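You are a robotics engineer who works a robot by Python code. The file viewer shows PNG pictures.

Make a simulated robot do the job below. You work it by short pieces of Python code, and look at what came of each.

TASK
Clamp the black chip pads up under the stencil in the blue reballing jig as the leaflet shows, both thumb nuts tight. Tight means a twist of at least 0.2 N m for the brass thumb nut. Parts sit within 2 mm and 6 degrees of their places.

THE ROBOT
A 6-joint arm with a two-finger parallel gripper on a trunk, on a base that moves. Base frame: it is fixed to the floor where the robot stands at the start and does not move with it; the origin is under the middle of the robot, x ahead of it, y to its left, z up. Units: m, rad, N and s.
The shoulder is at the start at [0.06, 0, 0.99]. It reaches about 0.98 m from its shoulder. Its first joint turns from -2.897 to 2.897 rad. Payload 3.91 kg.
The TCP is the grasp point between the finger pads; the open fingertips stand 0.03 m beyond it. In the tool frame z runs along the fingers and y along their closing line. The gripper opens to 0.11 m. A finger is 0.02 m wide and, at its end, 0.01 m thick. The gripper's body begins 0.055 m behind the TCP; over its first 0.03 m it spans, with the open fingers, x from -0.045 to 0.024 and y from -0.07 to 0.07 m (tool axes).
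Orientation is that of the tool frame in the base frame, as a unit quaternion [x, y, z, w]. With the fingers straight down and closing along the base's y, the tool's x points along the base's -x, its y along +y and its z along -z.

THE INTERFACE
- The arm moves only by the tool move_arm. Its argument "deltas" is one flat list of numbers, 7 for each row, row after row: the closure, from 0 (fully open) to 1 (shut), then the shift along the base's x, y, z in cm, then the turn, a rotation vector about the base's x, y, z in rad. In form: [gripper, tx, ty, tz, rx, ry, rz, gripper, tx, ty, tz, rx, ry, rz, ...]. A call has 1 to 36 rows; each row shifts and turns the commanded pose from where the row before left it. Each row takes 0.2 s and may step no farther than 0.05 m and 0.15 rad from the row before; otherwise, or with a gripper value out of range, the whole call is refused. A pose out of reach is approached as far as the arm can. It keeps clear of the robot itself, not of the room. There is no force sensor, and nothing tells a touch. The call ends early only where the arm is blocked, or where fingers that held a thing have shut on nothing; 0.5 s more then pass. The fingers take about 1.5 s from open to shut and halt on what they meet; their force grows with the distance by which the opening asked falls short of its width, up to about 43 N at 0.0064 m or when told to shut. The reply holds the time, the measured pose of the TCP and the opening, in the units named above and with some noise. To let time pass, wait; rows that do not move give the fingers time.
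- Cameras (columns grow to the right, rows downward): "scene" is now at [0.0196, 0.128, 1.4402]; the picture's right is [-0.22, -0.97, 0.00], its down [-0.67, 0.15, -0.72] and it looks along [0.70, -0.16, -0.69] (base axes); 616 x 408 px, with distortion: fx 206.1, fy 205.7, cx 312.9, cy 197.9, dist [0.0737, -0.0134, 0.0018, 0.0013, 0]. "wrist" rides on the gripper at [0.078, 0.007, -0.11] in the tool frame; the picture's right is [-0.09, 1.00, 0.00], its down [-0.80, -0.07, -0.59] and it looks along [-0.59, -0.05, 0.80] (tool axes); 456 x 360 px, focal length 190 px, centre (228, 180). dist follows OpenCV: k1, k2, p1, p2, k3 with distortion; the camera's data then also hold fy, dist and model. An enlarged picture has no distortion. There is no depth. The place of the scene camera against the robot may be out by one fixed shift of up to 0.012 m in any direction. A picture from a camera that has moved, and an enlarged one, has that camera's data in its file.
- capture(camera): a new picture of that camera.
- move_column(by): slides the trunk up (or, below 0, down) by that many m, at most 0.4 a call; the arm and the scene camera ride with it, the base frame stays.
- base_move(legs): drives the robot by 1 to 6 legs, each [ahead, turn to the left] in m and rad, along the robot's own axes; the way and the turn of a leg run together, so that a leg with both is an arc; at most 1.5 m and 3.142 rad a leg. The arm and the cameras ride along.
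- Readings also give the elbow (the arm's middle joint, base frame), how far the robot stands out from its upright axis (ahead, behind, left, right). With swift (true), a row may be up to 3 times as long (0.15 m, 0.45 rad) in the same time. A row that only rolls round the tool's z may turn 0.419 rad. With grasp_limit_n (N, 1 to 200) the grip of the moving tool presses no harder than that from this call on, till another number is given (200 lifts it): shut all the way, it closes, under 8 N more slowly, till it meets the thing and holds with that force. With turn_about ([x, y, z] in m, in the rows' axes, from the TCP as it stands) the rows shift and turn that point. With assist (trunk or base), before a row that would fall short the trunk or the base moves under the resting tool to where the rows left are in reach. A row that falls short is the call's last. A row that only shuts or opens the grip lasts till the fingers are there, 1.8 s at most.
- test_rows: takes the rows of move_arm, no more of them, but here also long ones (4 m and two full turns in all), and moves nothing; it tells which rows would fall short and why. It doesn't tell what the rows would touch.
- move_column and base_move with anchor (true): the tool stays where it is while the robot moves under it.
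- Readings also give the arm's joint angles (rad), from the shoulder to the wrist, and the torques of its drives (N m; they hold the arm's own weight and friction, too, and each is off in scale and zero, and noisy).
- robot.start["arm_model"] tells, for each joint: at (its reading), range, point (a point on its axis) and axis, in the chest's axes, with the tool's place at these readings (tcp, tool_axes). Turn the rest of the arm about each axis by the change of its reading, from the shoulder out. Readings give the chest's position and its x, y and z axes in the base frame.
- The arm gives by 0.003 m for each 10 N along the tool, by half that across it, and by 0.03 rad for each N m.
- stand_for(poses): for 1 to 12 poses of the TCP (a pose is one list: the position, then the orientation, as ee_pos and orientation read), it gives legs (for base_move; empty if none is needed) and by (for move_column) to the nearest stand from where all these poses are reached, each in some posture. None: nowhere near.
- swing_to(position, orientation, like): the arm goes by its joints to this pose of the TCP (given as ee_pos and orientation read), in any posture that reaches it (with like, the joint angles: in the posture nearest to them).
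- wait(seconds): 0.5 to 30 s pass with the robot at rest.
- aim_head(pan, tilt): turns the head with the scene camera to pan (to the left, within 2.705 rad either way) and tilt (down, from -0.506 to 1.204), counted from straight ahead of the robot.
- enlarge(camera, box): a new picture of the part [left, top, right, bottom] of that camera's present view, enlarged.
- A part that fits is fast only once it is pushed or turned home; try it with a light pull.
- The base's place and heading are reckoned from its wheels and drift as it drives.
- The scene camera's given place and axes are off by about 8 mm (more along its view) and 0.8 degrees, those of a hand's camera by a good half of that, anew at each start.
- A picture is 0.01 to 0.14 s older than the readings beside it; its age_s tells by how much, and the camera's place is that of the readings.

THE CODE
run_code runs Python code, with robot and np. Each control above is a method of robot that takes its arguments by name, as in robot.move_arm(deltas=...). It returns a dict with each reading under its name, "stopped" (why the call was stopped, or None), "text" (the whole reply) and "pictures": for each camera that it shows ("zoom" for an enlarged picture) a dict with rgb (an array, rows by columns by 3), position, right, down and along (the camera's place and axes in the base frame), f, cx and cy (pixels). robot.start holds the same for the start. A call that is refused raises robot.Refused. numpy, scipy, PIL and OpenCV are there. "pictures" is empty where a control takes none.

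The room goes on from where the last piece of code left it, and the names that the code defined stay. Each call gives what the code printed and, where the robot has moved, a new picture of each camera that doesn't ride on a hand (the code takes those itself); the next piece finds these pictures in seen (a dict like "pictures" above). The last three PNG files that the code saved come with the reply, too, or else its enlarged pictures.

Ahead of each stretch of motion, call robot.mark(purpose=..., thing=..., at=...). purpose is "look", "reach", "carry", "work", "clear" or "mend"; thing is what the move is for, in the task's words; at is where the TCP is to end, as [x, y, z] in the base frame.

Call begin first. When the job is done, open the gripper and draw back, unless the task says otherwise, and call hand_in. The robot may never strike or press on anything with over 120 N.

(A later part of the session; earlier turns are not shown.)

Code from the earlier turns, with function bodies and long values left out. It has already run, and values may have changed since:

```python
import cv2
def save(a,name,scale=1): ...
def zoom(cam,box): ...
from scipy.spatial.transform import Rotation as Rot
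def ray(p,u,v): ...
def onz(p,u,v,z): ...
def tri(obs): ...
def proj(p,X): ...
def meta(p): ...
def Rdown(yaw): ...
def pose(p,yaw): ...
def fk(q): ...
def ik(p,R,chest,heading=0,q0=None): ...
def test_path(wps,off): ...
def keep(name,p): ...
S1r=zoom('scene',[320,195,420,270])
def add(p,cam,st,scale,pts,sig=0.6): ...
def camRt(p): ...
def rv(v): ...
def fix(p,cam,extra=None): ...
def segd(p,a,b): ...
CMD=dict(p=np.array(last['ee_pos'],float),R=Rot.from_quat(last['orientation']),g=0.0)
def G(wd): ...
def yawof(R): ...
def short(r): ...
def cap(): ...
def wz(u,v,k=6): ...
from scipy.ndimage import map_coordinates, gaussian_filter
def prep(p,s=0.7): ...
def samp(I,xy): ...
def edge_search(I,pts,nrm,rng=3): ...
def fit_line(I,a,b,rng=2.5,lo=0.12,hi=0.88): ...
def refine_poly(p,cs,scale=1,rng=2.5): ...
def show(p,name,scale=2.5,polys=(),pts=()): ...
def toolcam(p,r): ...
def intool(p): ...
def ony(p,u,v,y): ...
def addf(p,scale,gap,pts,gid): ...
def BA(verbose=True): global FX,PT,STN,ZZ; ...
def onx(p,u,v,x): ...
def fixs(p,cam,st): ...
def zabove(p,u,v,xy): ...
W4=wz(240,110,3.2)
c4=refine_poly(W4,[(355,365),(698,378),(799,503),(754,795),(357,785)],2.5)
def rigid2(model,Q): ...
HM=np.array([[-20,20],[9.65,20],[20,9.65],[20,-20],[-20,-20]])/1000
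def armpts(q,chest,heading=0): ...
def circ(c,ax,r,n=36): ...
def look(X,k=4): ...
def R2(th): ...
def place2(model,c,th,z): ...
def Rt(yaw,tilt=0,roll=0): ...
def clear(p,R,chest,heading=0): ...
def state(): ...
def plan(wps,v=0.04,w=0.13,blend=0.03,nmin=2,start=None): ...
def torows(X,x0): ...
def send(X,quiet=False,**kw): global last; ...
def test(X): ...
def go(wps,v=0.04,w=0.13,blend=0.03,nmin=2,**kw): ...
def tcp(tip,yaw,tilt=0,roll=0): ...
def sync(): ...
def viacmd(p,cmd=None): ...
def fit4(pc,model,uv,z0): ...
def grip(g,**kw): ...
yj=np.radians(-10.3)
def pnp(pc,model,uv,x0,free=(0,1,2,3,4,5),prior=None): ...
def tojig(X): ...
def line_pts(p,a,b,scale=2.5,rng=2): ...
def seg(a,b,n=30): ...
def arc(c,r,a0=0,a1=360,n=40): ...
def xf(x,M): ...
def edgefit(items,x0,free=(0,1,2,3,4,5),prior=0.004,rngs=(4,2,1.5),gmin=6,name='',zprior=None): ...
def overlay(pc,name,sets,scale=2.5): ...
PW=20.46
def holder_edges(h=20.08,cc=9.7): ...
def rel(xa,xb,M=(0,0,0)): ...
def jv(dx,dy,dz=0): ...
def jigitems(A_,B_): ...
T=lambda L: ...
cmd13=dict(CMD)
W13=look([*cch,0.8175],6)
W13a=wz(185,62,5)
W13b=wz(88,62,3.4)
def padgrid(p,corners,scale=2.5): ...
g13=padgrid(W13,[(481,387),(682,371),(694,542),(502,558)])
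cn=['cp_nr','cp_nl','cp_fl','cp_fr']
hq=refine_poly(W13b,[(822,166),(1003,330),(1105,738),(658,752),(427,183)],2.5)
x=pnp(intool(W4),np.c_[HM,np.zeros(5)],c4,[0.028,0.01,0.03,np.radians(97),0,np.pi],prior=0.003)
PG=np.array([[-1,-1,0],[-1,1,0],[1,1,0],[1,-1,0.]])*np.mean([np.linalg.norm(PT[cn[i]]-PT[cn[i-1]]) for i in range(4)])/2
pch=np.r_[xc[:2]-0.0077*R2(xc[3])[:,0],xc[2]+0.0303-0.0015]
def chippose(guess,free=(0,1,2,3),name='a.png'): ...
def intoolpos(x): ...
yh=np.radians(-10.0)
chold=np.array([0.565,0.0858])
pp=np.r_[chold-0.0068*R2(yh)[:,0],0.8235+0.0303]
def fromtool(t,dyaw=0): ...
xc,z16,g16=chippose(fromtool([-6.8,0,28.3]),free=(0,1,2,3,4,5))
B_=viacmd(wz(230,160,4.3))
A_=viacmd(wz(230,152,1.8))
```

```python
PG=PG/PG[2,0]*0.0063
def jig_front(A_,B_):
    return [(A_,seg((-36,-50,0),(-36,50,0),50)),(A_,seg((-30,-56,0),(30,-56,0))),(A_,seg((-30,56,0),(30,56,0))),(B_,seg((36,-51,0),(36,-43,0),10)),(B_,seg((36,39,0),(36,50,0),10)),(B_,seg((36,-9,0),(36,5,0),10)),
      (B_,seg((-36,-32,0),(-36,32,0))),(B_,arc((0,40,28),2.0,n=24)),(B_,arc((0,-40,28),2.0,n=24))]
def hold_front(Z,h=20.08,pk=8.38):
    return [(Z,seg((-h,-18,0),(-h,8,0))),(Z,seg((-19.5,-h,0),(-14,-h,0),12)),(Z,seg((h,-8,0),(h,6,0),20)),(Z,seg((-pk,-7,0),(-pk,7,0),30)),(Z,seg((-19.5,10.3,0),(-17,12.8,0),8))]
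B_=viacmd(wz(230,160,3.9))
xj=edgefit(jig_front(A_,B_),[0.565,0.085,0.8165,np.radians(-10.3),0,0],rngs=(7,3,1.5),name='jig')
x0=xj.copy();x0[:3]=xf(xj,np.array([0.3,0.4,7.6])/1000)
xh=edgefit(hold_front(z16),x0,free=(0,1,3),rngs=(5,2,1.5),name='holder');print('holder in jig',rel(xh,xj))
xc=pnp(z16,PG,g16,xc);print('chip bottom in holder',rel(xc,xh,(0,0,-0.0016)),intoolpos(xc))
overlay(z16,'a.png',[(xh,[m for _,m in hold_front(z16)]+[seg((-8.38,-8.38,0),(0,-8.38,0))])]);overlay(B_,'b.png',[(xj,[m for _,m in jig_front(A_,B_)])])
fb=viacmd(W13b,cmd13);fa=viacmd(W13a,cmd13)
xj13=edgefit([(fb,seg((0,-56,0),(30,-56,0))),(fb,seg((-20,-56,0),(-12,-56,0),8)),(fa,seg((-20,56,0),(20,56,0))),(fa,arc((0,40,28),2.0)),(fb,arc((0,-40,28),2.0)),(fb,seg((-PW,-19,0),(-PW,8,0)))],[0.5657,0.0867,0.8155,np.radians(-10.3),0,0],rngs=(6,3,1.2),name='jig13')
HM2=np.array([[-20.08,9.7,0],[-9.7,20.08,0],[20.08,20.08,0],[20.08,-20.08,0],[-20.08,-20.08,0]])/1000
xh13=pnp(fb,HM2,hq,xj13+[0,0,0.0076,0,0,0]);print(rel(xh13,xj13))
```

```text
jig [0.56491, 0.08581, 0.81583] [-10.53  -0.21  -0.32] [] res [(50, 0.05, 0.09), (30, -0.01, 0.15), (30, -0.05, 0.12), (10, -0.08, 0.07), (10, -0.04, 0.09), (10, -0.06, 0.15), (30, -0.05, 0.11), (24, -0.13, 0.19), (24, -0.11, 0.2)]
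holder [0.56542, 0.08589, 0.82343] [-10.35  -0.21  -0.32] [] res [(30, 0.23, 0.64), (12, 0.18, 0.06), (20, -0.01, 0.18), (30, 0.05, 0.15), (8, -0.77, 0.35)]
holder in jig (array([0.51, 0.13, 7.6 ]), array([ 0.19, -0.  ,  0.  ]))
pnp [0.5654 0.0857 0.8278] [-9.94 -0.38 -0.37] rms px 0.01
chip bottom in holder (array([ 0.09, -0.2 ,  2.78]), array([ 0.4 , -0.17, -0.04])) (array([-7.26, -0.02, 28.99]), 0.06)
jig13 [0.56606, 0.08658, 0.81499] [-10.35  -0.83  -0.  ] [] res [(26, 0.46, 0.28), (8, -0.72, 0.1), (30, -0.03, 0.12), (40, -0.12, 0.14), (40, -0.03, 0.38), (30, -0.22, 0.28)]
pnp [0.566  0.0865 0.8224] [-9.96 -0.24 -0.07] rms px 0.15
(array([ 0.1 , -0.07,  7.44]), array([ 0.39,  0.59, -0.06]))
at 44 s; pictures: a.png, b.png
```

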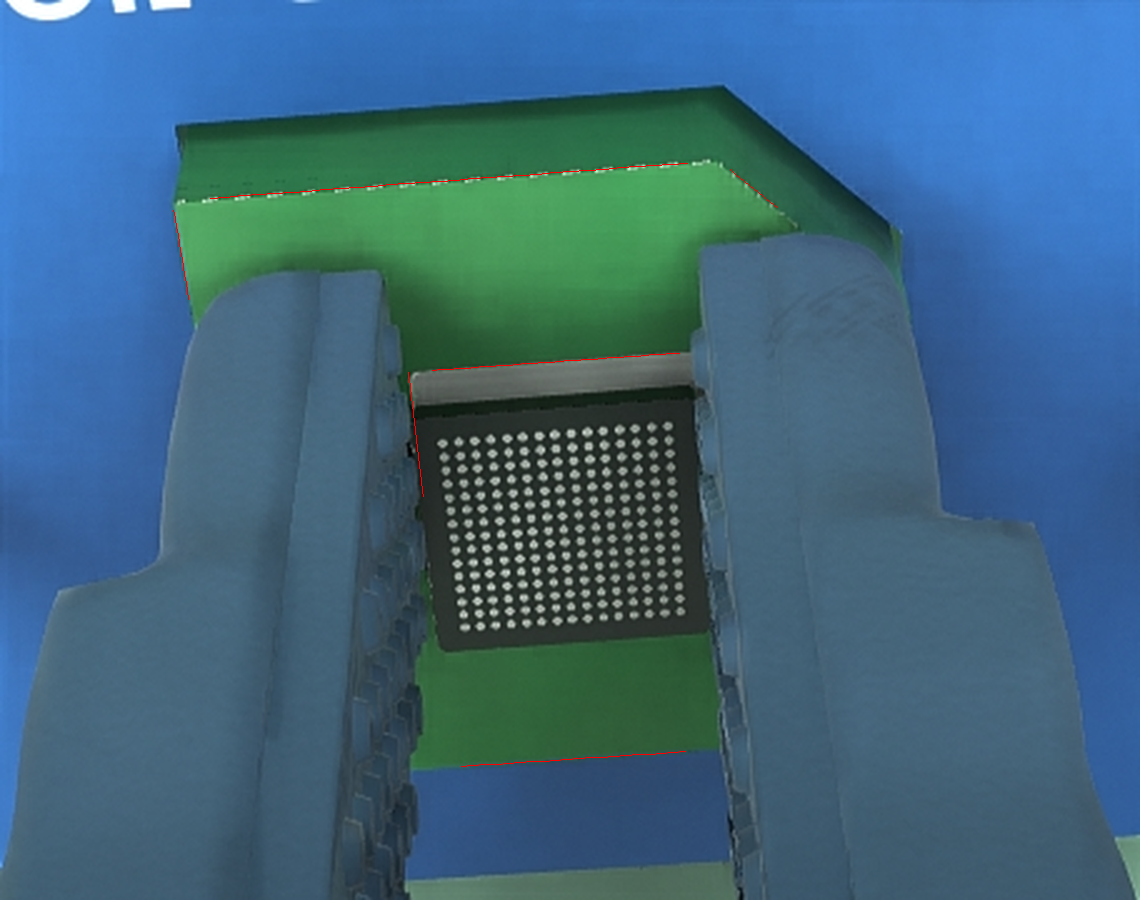

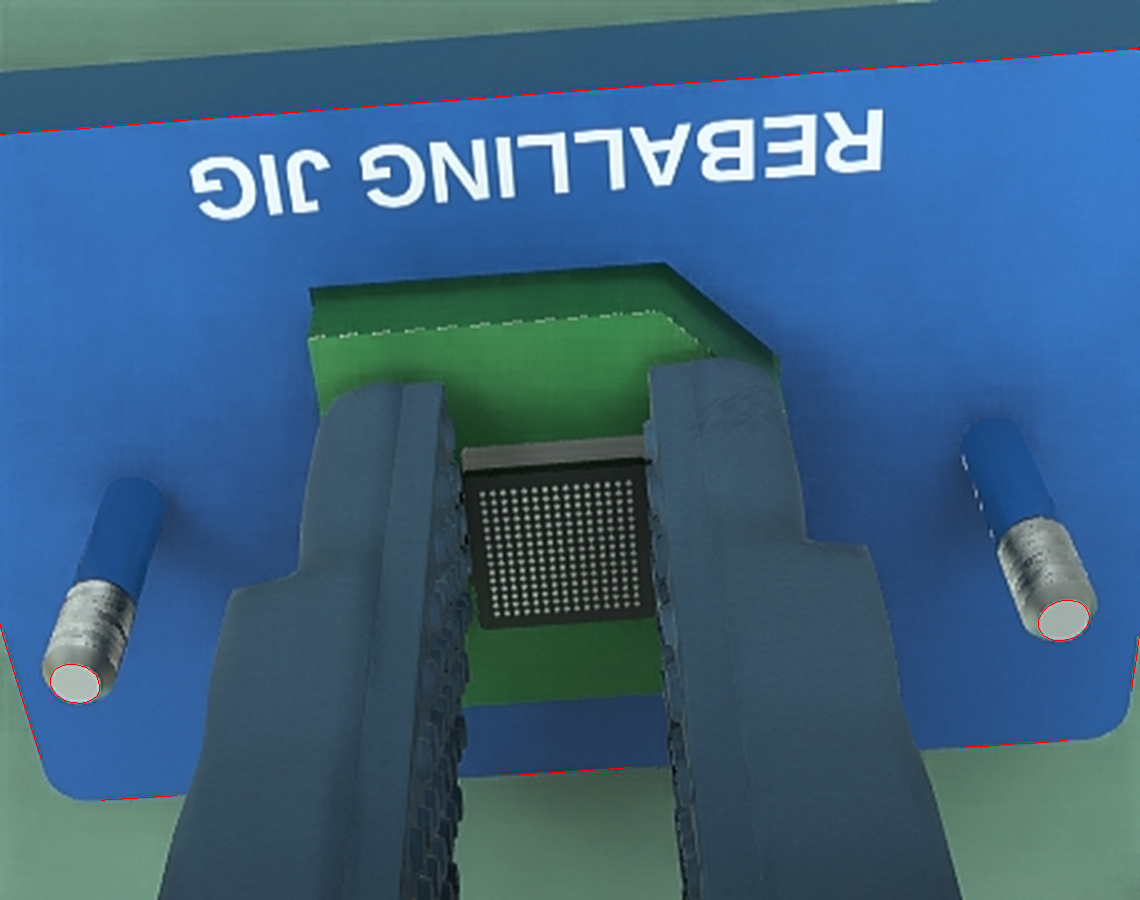

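```python
r=go([(CMD['p']+jv(-0.05,0.2,-2.4),CMD['yaw']-np.radians(0.3))],v=0.002)
def chipcheck():
    global xc,xj,xh,z17
    xc,z17,g17=chippose(fromtool([-7.26,0,29.0]),free=(0,1,2,3,4,5))
    B_=viacmd(wz(230,160,3.9));A_=viacmd(wz(230,152,1.8))
    xj=edgefit(jig_front(A_,B_),xj,rngs=(7,3,1.5),name='jig')
    x0=xj.copy();x0[:3]=xf(xj,np.array([0.5,0.13,7.6])/1000)
    xh=edgefit(hold_front(z17),x0,free=(0,1,3),rngs=(3,2,1.5),name='holder');print('holder in jig',rel(xh,xj))
    print('chip bottom in holder',rel(xc,xh,(0,0,-0.0016)),intoolpos(xc),intoolpos(xh))
    overlay(z17,'a.png',[(xh,[m for _,m in hold_front(z17)]+[seg((-8.38,-8.38,0),(0,-8.38,0))])])
chipcheck()
```

```text
t=44.4 stop=None pos=[0.5587, 0.0868, 0.855] cmd=[0.5583 0.0872 0.8544] ypr=[-10.21   0.12   0.1 ] cmdyaw=-10.30 gap=0.0156 q=[-0.215, 0.346, 0.0, 2.238, 0.01, 0.56, 0.386] tau=[0.21, -15.47, 0.15, -6.09, -0.08, -0.02, 0.05] chest=[0.1103, 0.0003, 0.99]
grid inliers 225
pnp [0.5654 0.0859 0.8254] [-10.24  -0.37  -0.36] rms px 0.01
jig [0.56479, 0.08587, 0.81506] [-10.34  -0.21  -0.35] [] res [(50, 0.07, 0.09), (30, 0.02, 0.25), (30, -0.04, 0.1), (10, 0.06, 0.1), (10, 0.05, 0.09), (10, -0.08, 0.1), (30, -0.04, 0.12), (24, -0.12, 0.16), (24, -0.11, 0.18)]
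holder [0.56529, 0.08597, 0.82266] [-10.09  -0.21  -0.35] [] res [(30, -0.05, 0.53), (12, 0.19, 0.1), (20, 0.05, 0.17), (30, 0.04, 0.15), (8, -0.61, 0.31)]
holder in jig (array([0.51, 0.14, 7.6 ]), array([ 0.25, -0.  ,  0.  ]))
chip bottom in holder (array([ 0.17, -0.09,  1.16]), array([-0.15, -0.17, -0.01])) (array([-7.26, -0.01, 28.99]), 0.06) (array([-7.11,  0.06, 31.74]), 0.21)
at 44 s; pictures: scene, a.png
```

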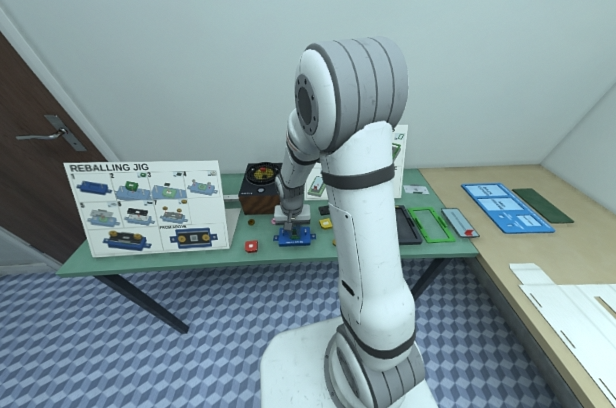

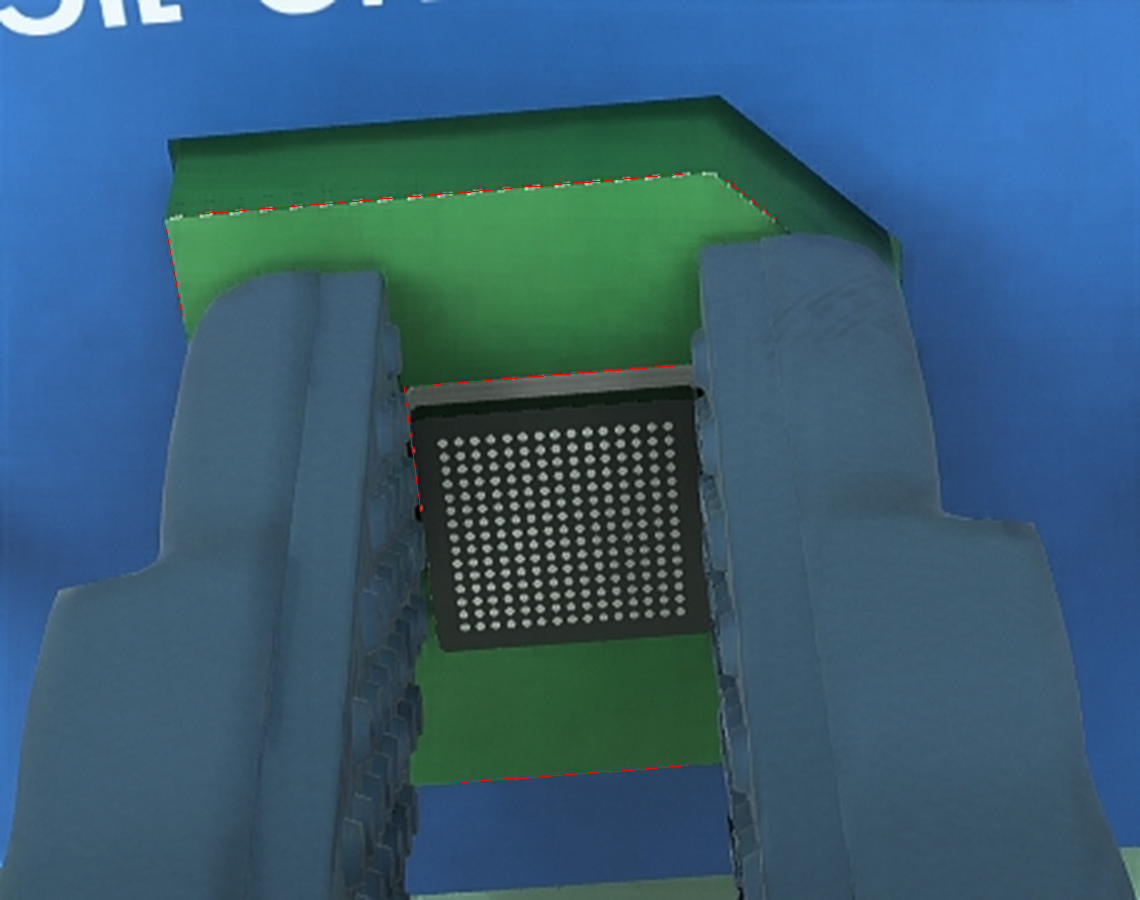

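```python
robot.mark(purpose='clear',thing='black chip',at=[0.558,0.087,0.89])
r=grip(G(0.0215))
xc,z18,g18=chippose(fromtool([-7.26,0,31.7]),free=(0,1,2,3,4,5))
B_=viacmd(wz(230,160,3.9));A_=viacmd(wz(230,152,1.8));xj=edgefit(jig_front(A_,B_),xj,rngs=(5,3,1.5),name='jig')
print('chip top in jig',rel(xc,xj));save(z18['rgb'],'a.png',2.5)
```

```text
t=45.0 stop=None pos=[0.5589, 0.0868, 0.8547] cmd=[0.5583 0.0872 0.8544] ypr=[-10.21   0.12   0.1 ] cmdyaw=-10.30 gap=0.0216 q=[-0.215, 0.346, 0.0, 2.238, 0.01, 0.56, 0.386] tau=[0.17, -15.64, 0.1, -6.28, -0.07, 0.07, 0.07] chest=[0.1103, 0.0003, 0.99]
grid inliers 225
pnp [0.5652 0.0858 0.823 ] [-10.23  -0.35  -0.39] rms px 0.01
jig [0.56461, 0.08583, 0.81536] [-10.35  -0.22  -0.35] [] res [(50, 0.07, 0.09), (30, 0.05, 0.25), (30, -0.04, 0.11), (5, 0.03, 0.38), (9, 0.03, 0.08), (10, -0.03, 0.12), (30, -0.06, 0.11), (24, -0.13, 0.15), (24, -0.16, 0.34)]
chip top in jig (array([0.63, 0.05, 7.69]), array([ 0.11, -0.13, -0.04]))
at 45 s; pictures: scene, a.png
```

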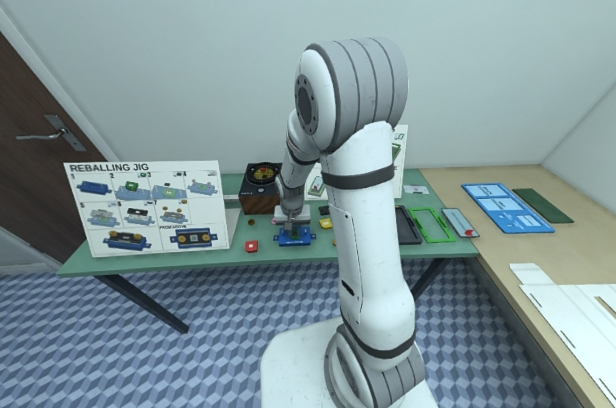

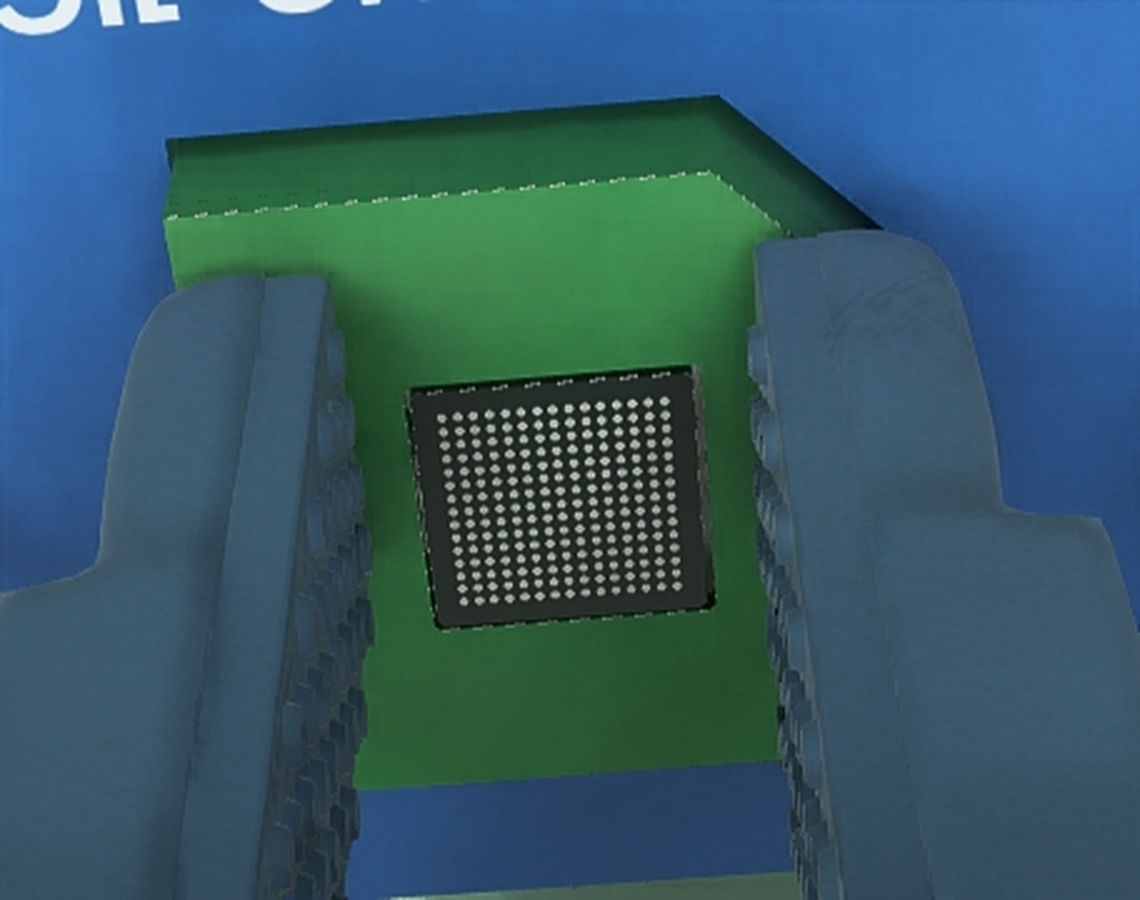

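```python
f1=fixs(S1r,'s',1);sp1=onz(f1,415/2,703/2,0.807);print(sp1, onz(f1,254/2,703/2,0.808))
print('orange top',zabove(f1,538/2,560/2,onz(f1,515/2,667/2,0.803)))
robot.mark(purpose='reach',thing='white spacer',at=[float(sp1[0]),float(sp1[1]),0.833])
y90=yj+np.pi/2
r=go([(CMD['p']+[0,0,0.04],),([0.515,-0.06,0.91],np.radians(65),G(0.03)),([*sp1[:2],0.89],y90),([*sp1[:2],0.846],)],v=0.03,blend=0.018)
Z=viacmd(look(sp1,6));save(Z['rgb'],'a.png',2.5);w19=cap();save(w19['rgb'],'b.png',2.5);cmd19=dict(CMD)
```

```text
[ 0.4947 -0.1094  0.807 ] [ 0.5066 -0.0553  0.808 ]
orange top [ 0.5037 -0.1473  0.8677]
t=48.8 stop=None pos=[0.4946, -0.1101, 0.8449] cmd=[ 0.4947 -0.1094  0.846 ] ypr=[79.77  0.43  0.21] cmdyaw=79.70 gap=0.0306 q=[0.325, 0.276, 0.0, 2.405, -0.016, 0.466, -1.703] tau=[-0.18, -14.17, 0.06, -5.51, -0.21, 0.07, 0.11] chest=[0.1103, 0.0002, 0.99]
at 49 s; pictures: scene, a.png, b.png
```

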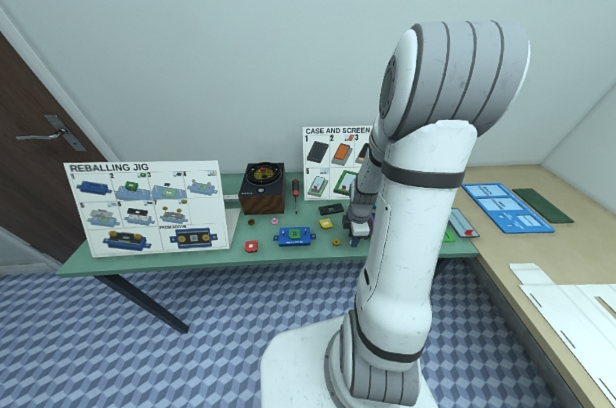

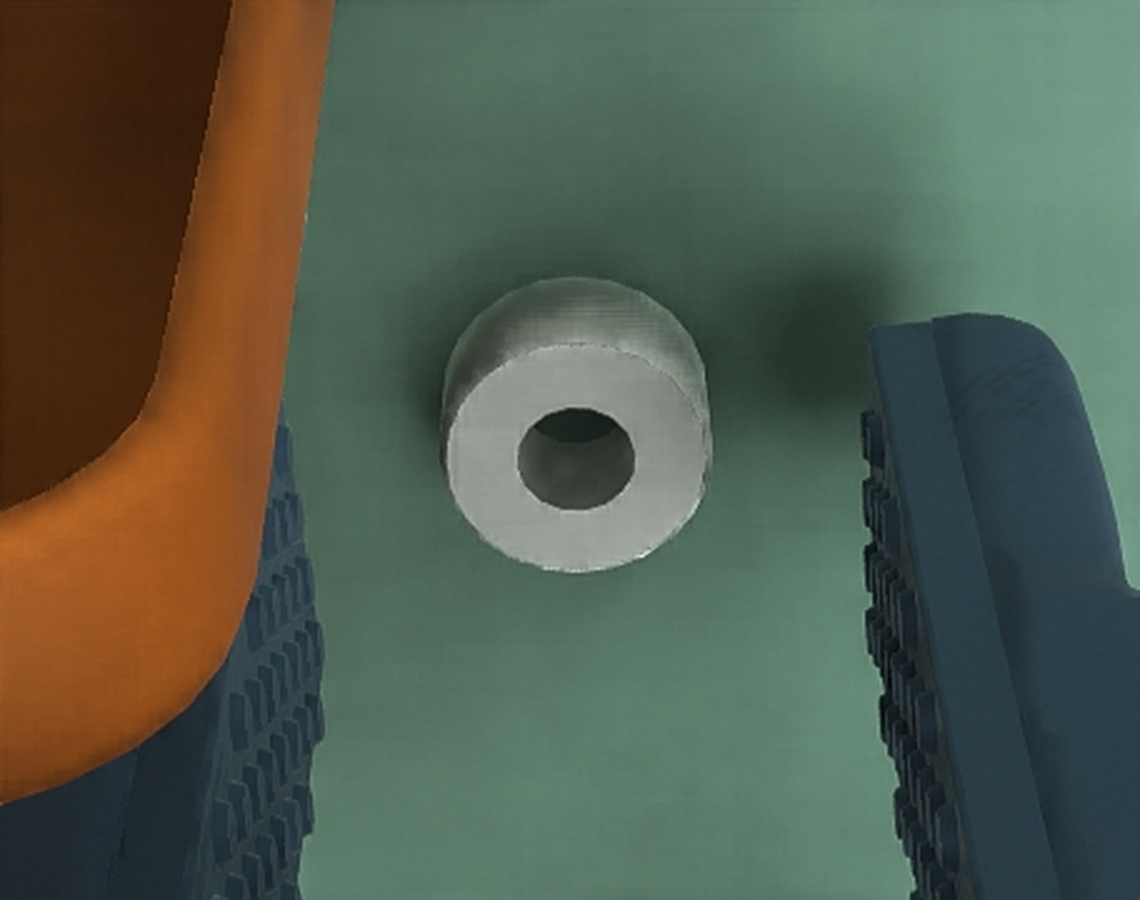

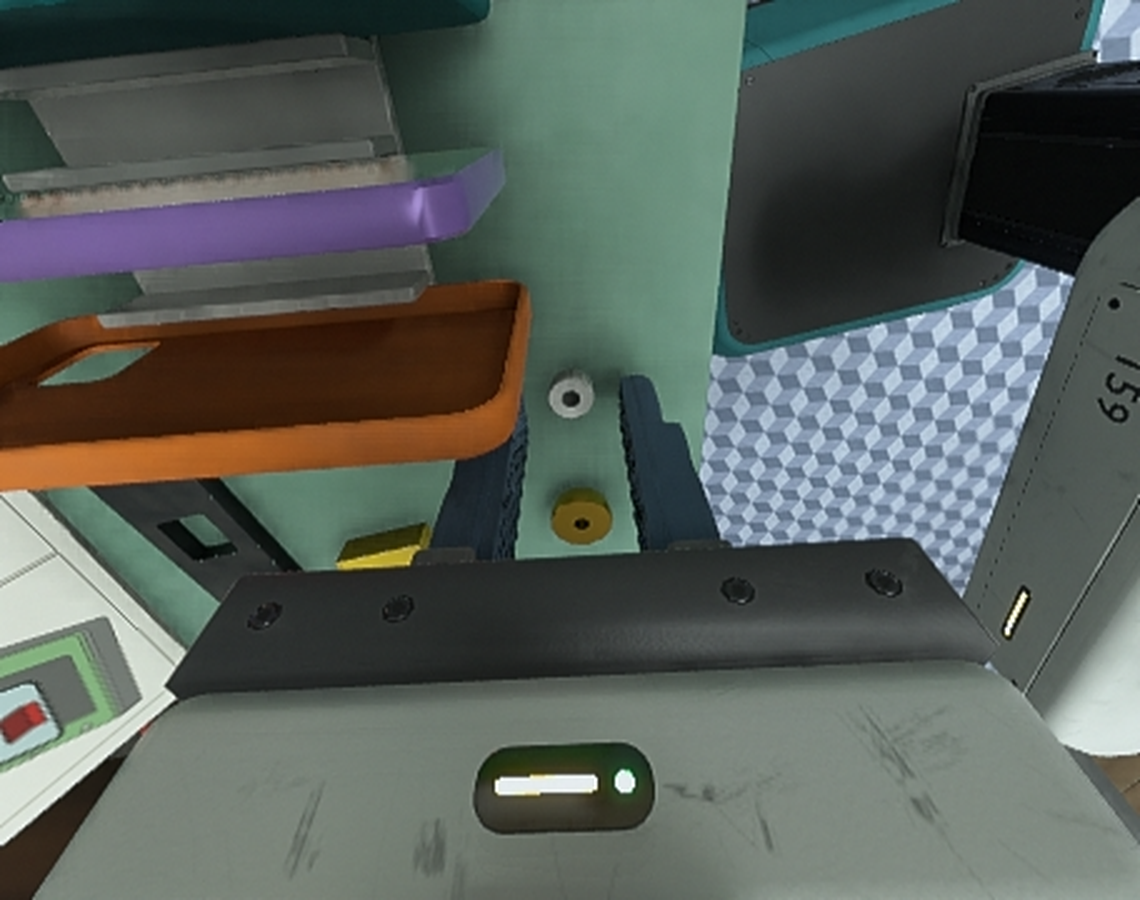

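```python
def ring_items(Z,outer=((0,360),),bottom=((125,235),),inner=((0,360),),ib=((-35,35),)):
    # frame: x away from the camera; extra parameters R, r, h
    return [(Z,(lambda x,a=a:arc((0,0,0),x[6]*1000,*a))) for a in outer]+[(Z,(lambda x,a=a:arc((0,0,0),x[7]*1000,*a))) for a in inner]+[(Z,(lambda x,a=a:arc((0,0,-x[8]*1000),x[6]*1000,*a))) for a in bottom]+[(Z,(lambda x,a=a:arc((0,0,-x[8]*1000),x[7]*1000,*a,n=12))) for a in ib]
p0_=onz(Z,576/2.5,458/2.5,0.807)
it=ring_items(Z)
xs=edgefit(it,[*p0_,CMD['yaw'],0,0,0.008,0.0035,0.0077],free=(0,1,6,7,8),rngs=(4,2,1.2),name='spacer');print(xs[6:]*1000,intoolpos(xs))
overlay(Z,'a.png',[(xs,[m for _,m in it])])
Zn=viacmd(wz(232,200,6));save(Zn['rgb'],'b.png',2.5)
```

```text
spacer [0.49571, -0.10693, 0.807] [79.7  0.   0. ] [0.0078 0.0035 0.0082] res [(40, 0.44, 0.6), (40, 0.13, 0.16), (40, -0.11, 0.26), (12, -0.45, 0.2)]
[7.8037 3.476  8.241 ] (array([-2.57, -0.59, 39.  ]), 0.0)
at 49 s; pictures: a.png, b.png
```

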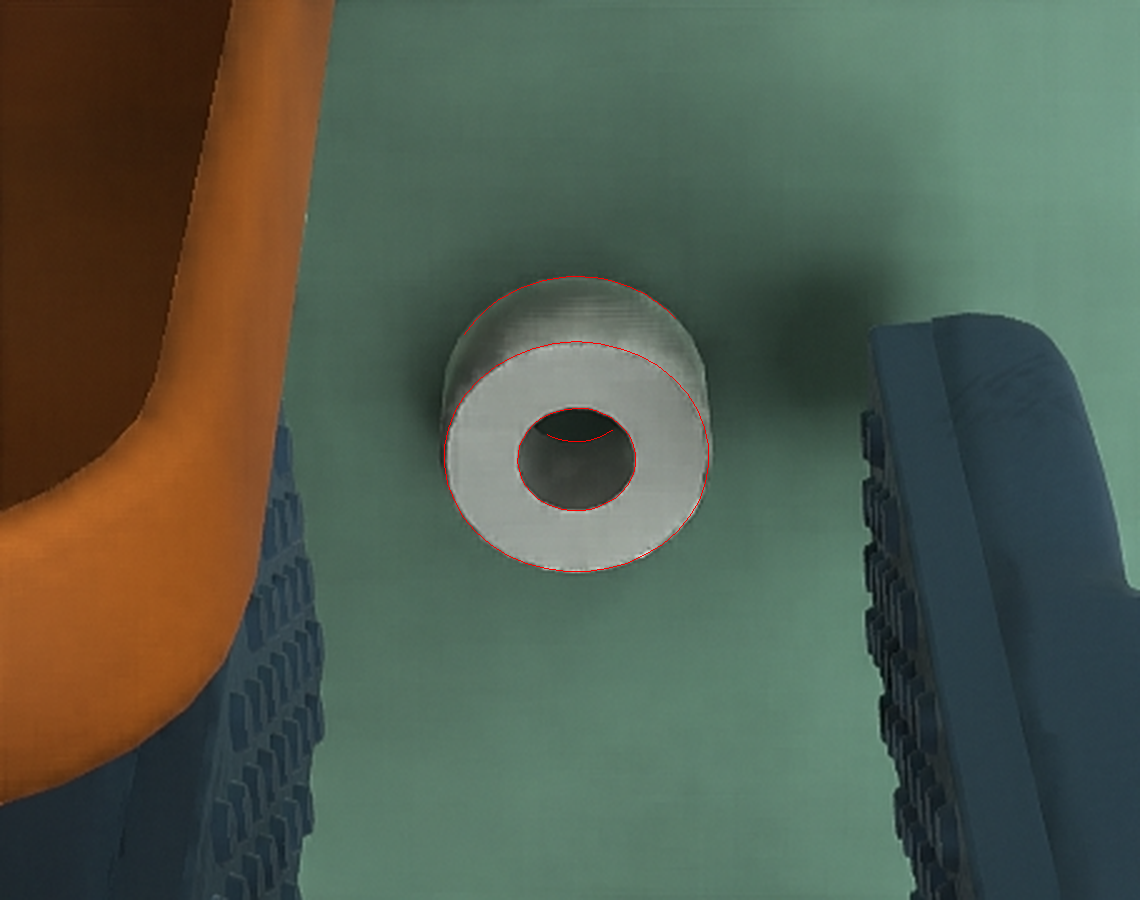

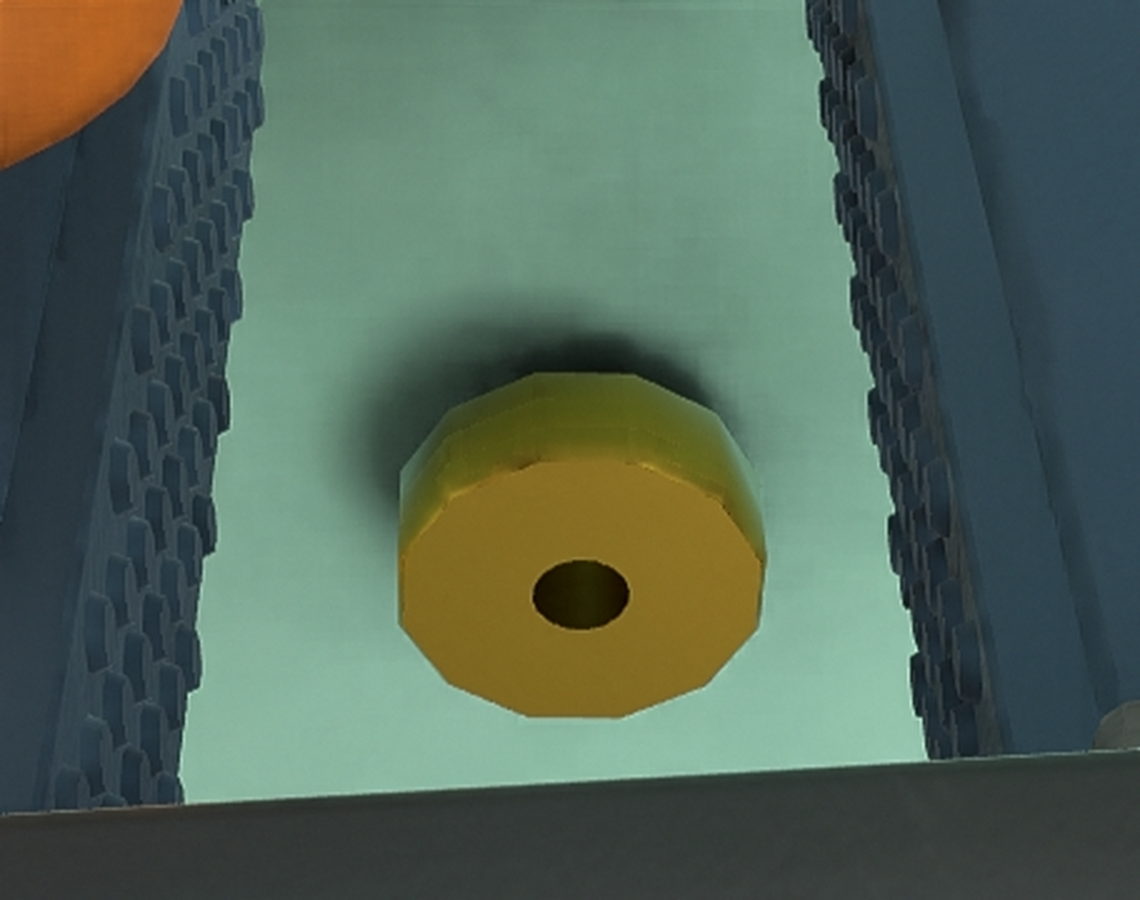

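```python
Zn19=Zn
p=np.r_[xs[:2],0.833]
r=go([(p+[0,0,0.005],None,G(0.024)),(p,)],v=0.008,blend=0.003)
Z=viacmd(wz(230,160,6));xs=edgefit(ring_items(Z),xs,free=(0,1),rngs=(8,4,2,1.2),name='spacer');t,_=intoolpos(xs);print(t);overlay(Z,'a.png',[(xs,[m for _,m in it])])
```

```text
t=50.0 stop=None pos=[0.4949, -0.1058, 0.8331] cmd=[ 0.4957 -0.1069  0.833 ] ypr=[79.77  0.44  0.37] cmdyaw=79.70 gap=0.0235 q=[0.314, 0.309, 0.0, 2.41, -0.017, 0.428, -1.689] tau=[0.72, -13.46, 0.2, -5.5, -0.06, -0.03, 0.05] chest=[0.1103, 0.0002, 0.99]
spacer [0.49552, -0.10814, 0.807] [79.7  0.   0. ] [0.0078 0.0035 0.0082] res [(39, 0.76, 0.49), (40, 0.1, 0.25), (40, 0.03, 0.32), (10, -0.46, 0.21)]
[ 1.22 -0.02 26.  ]
at 50 s; pictures: scene, a.png
```

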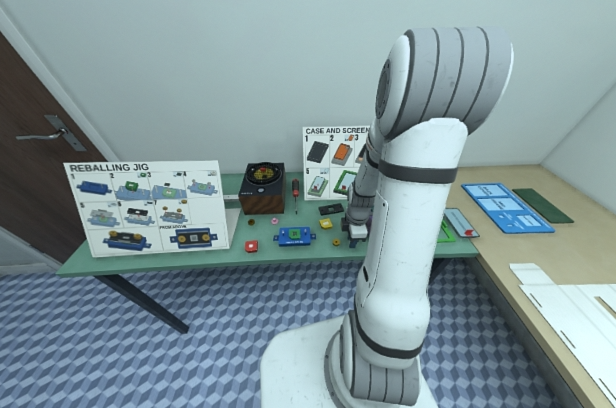

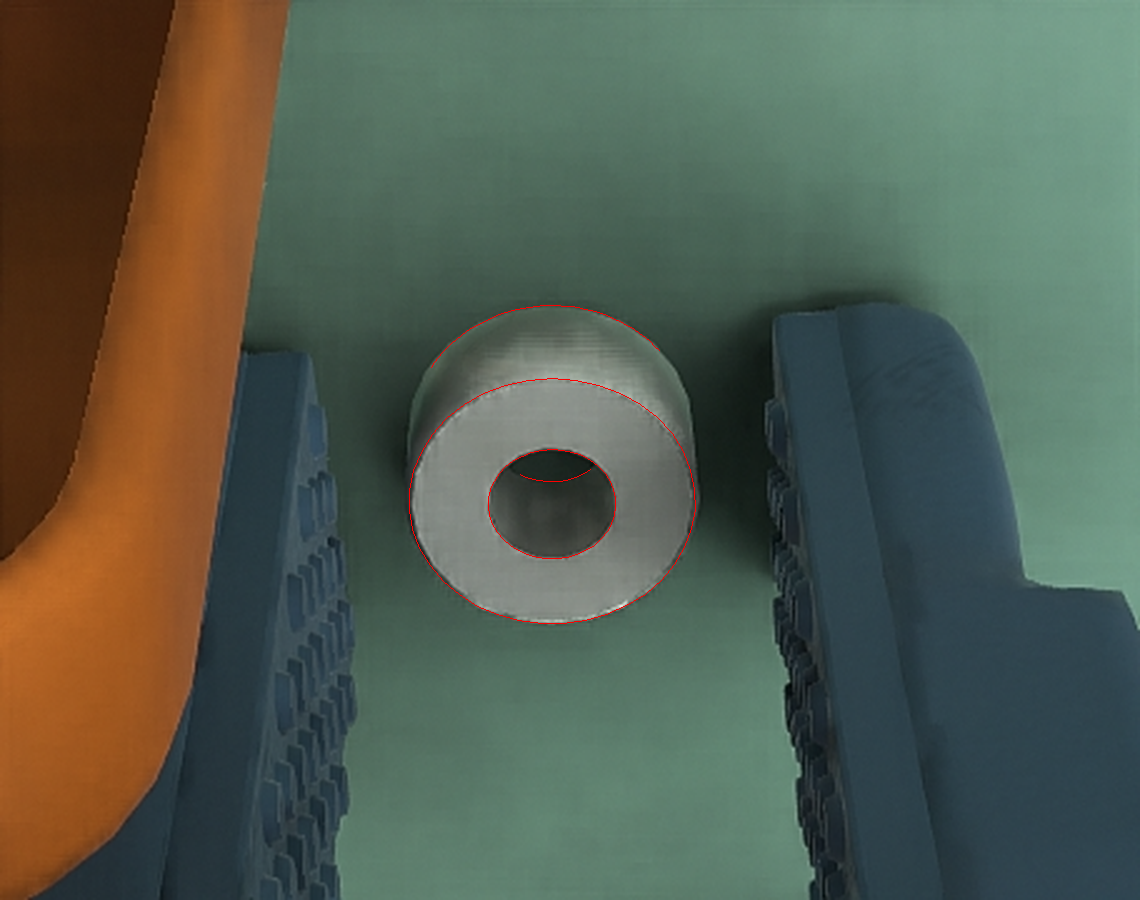

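```python
r=grip(1.0,grasp_limit_n=16)
def studpos(side,xj_=None): return xf(xj if xj_ is None else xj_,np.array([0,0.04*side,0.028]))
xjn=np.array([0.5649,0.0866,0.8154,np.radians(-10.33),0,0])
ps=studpos(-1,xjn)+[0,0,0.0345]+jv(0,1.2)
robot.mark(purpose='carry',thing='white spacer',at=[float(a) for a in ps-[0,0,0.028]])
assert 0.013<r['finger_gap']<0.018
r=go([(CMD['p']+[0,0.002,0.045],),(ps+[-0.008,-0.02,0.025],),(ps+[0,0,0.015],),(ps+[0,0,0.003],)],v=0.028,blend=0.018)
A_=viacmd(wz(230,140,2.4));B_=viacmd(wz(230,135,4));Z=viacmd(wz(230,160,6))
save(A_['rgb'],'a.png',2.5);save(Z['rgb'],'b.png',2.5)
```

```text
t=51.2 stop=None pos=[0.495, -0.1058, 0.8326] cmd=[ 0.4957 -0.1069  0.833 ] ypr=[79.77  0.44  0.37] cmdyaw=79.70 gap=0.0147 q=[0.314, 0.311, 0.0, 2.409, -0.017, 0.426, -1.689] tau=[0.19, -13.74, 0.1, -5.29, -0.12, 0.06, 0.08] chest=[0.1102, 0.0002, 0.99]
t=53.8 stop=None pos=[0.5588, 0.0476, 0.8797] cmd=[0.5579 0.0484 0.8809] ypr=[79.77  0.44  0.37] cmdyaw=79.70 gap=0.0147 q=[-0.124, 0.281, 0.0, 2.239, -0.009, 0.628, -1.262] tau=[0.67, -15.39, 0.2, -6.39, -0.03, 0.03, 0.05] chest=[0.1104, 0.0003, 0.99]
at 54 s; pictures: scene, a.png, b.png
```

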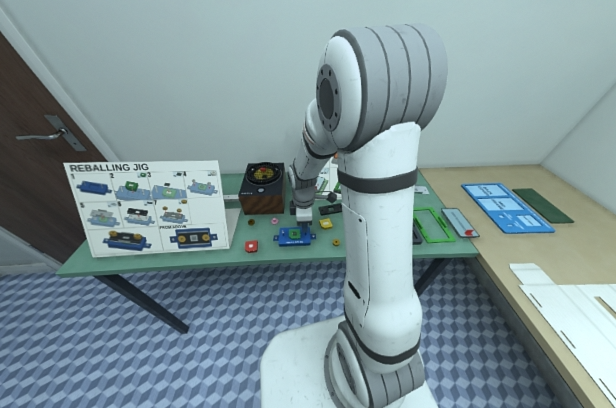

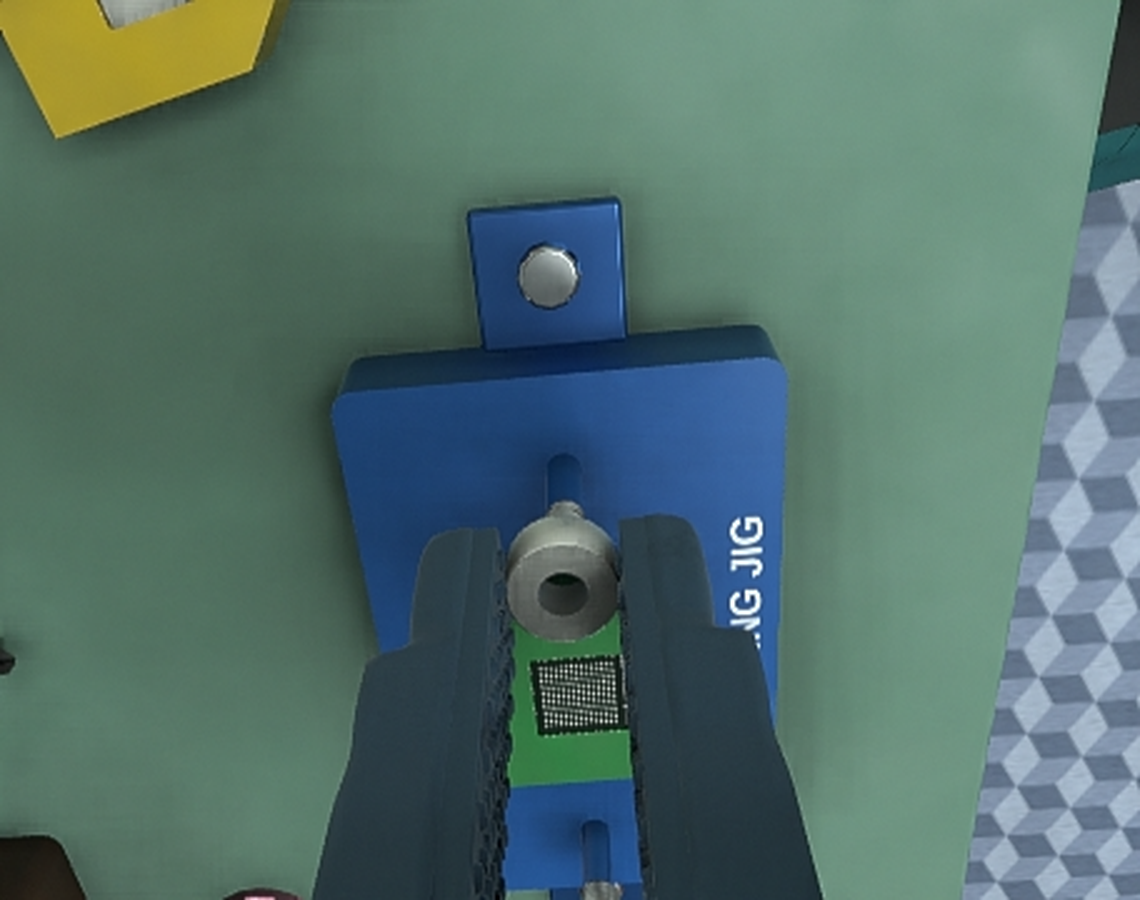

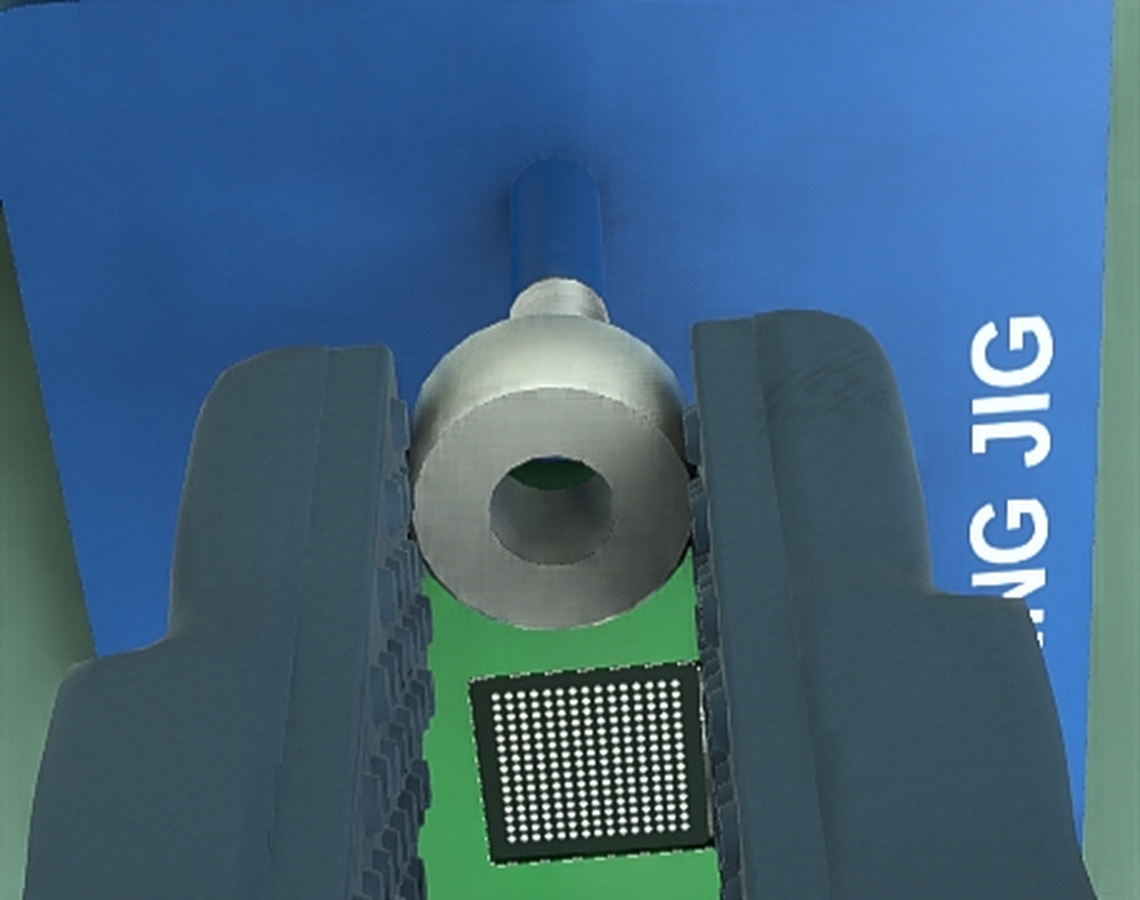

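```python
def jig_side(A_,B_,s=-1,far=True):
    L=[(B_,seg((-30,56*s,0),(30,56*s,0))),(B_,seg((36,50*s,0),(36,18*s,0))),(B_,seg((-36,50*s,0),(-36,18*s,0))),(A_,seg((36,50*s,0),(36,5*s,0))),(A_,seg((-36,50*s,0),(-36,5*s,0)))]
    if far: L+=[(A_,seg((-14*s,-56*s,0),(-18*s,-56*s,0),10))]
    return L
xj=edgefit(jig_side(A_,B_),xjn,rngs=(7,3,1.5),name='jig')
itr=ring_items(Z,outer=((-60,60),(120,240)),bottom=((120,150),(210,240)))
x0=np.r_[fromtool([1.1,0,25.7]),xs[6:]];x0[4:6]=(Rot.from_euler('Z',-np.pi/2)*Rot.from_euler('ZYX',[0,*xj[4:6]])*Rot.from_euler('Z',np.pi/2)).as_euler('ZYX')[1:]
xs2=edgefit(itr,x0,free=(0,1,6,7,8),name='spacer');print(xs2[6:]*1000,intoolpos(xs2))
print('spacer bottom in jig',rel(xs2,xj,(0,0,-0.008)))
overlay(Z,'a.png',[(xj,[arc((0,-40,0),3),arc((0,-40,16.5),3),arc((0,-40,28),2)]),(xs2,[m for _,m in itr])]);overlay(A_,'b.png',[(xj,[m for _,m in jig_side(A_,B_)])])
```

```text
jig [0.56459, 0.08673, 0.81692] [-10.24  -0.04   0.36] [] res [(30, -0.01, 0.14), (30, 0.03, 0.12), (30, -0.03, 0.14), (29, -0.03, 0.13), (30, 0.0, 0.15), (9, 0.15, 0.06)]
spacer [0.55781, 0.0475, 0.8552] [79.7  -0.36 -0.04] [0.0077 0.0035 0.0086] res [(40, 0.35, 0.62), (39, 0.4, 0.64), (38, 0.18, 0.4), (40, -0.07, 0.28), (40, -0.38, 0.35), (12, -1.11, 0.13)]
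[7.7309 3.4875 8.566 ] (array([ 0.94, -0.03, 25.7 ]), 0.0)
spacer bottom in jig (array([  0.33, -39.57,  30.53]), array([89.94,  0.  , -0.  ]))
at 54 s; pictures: a.png, b.png
```

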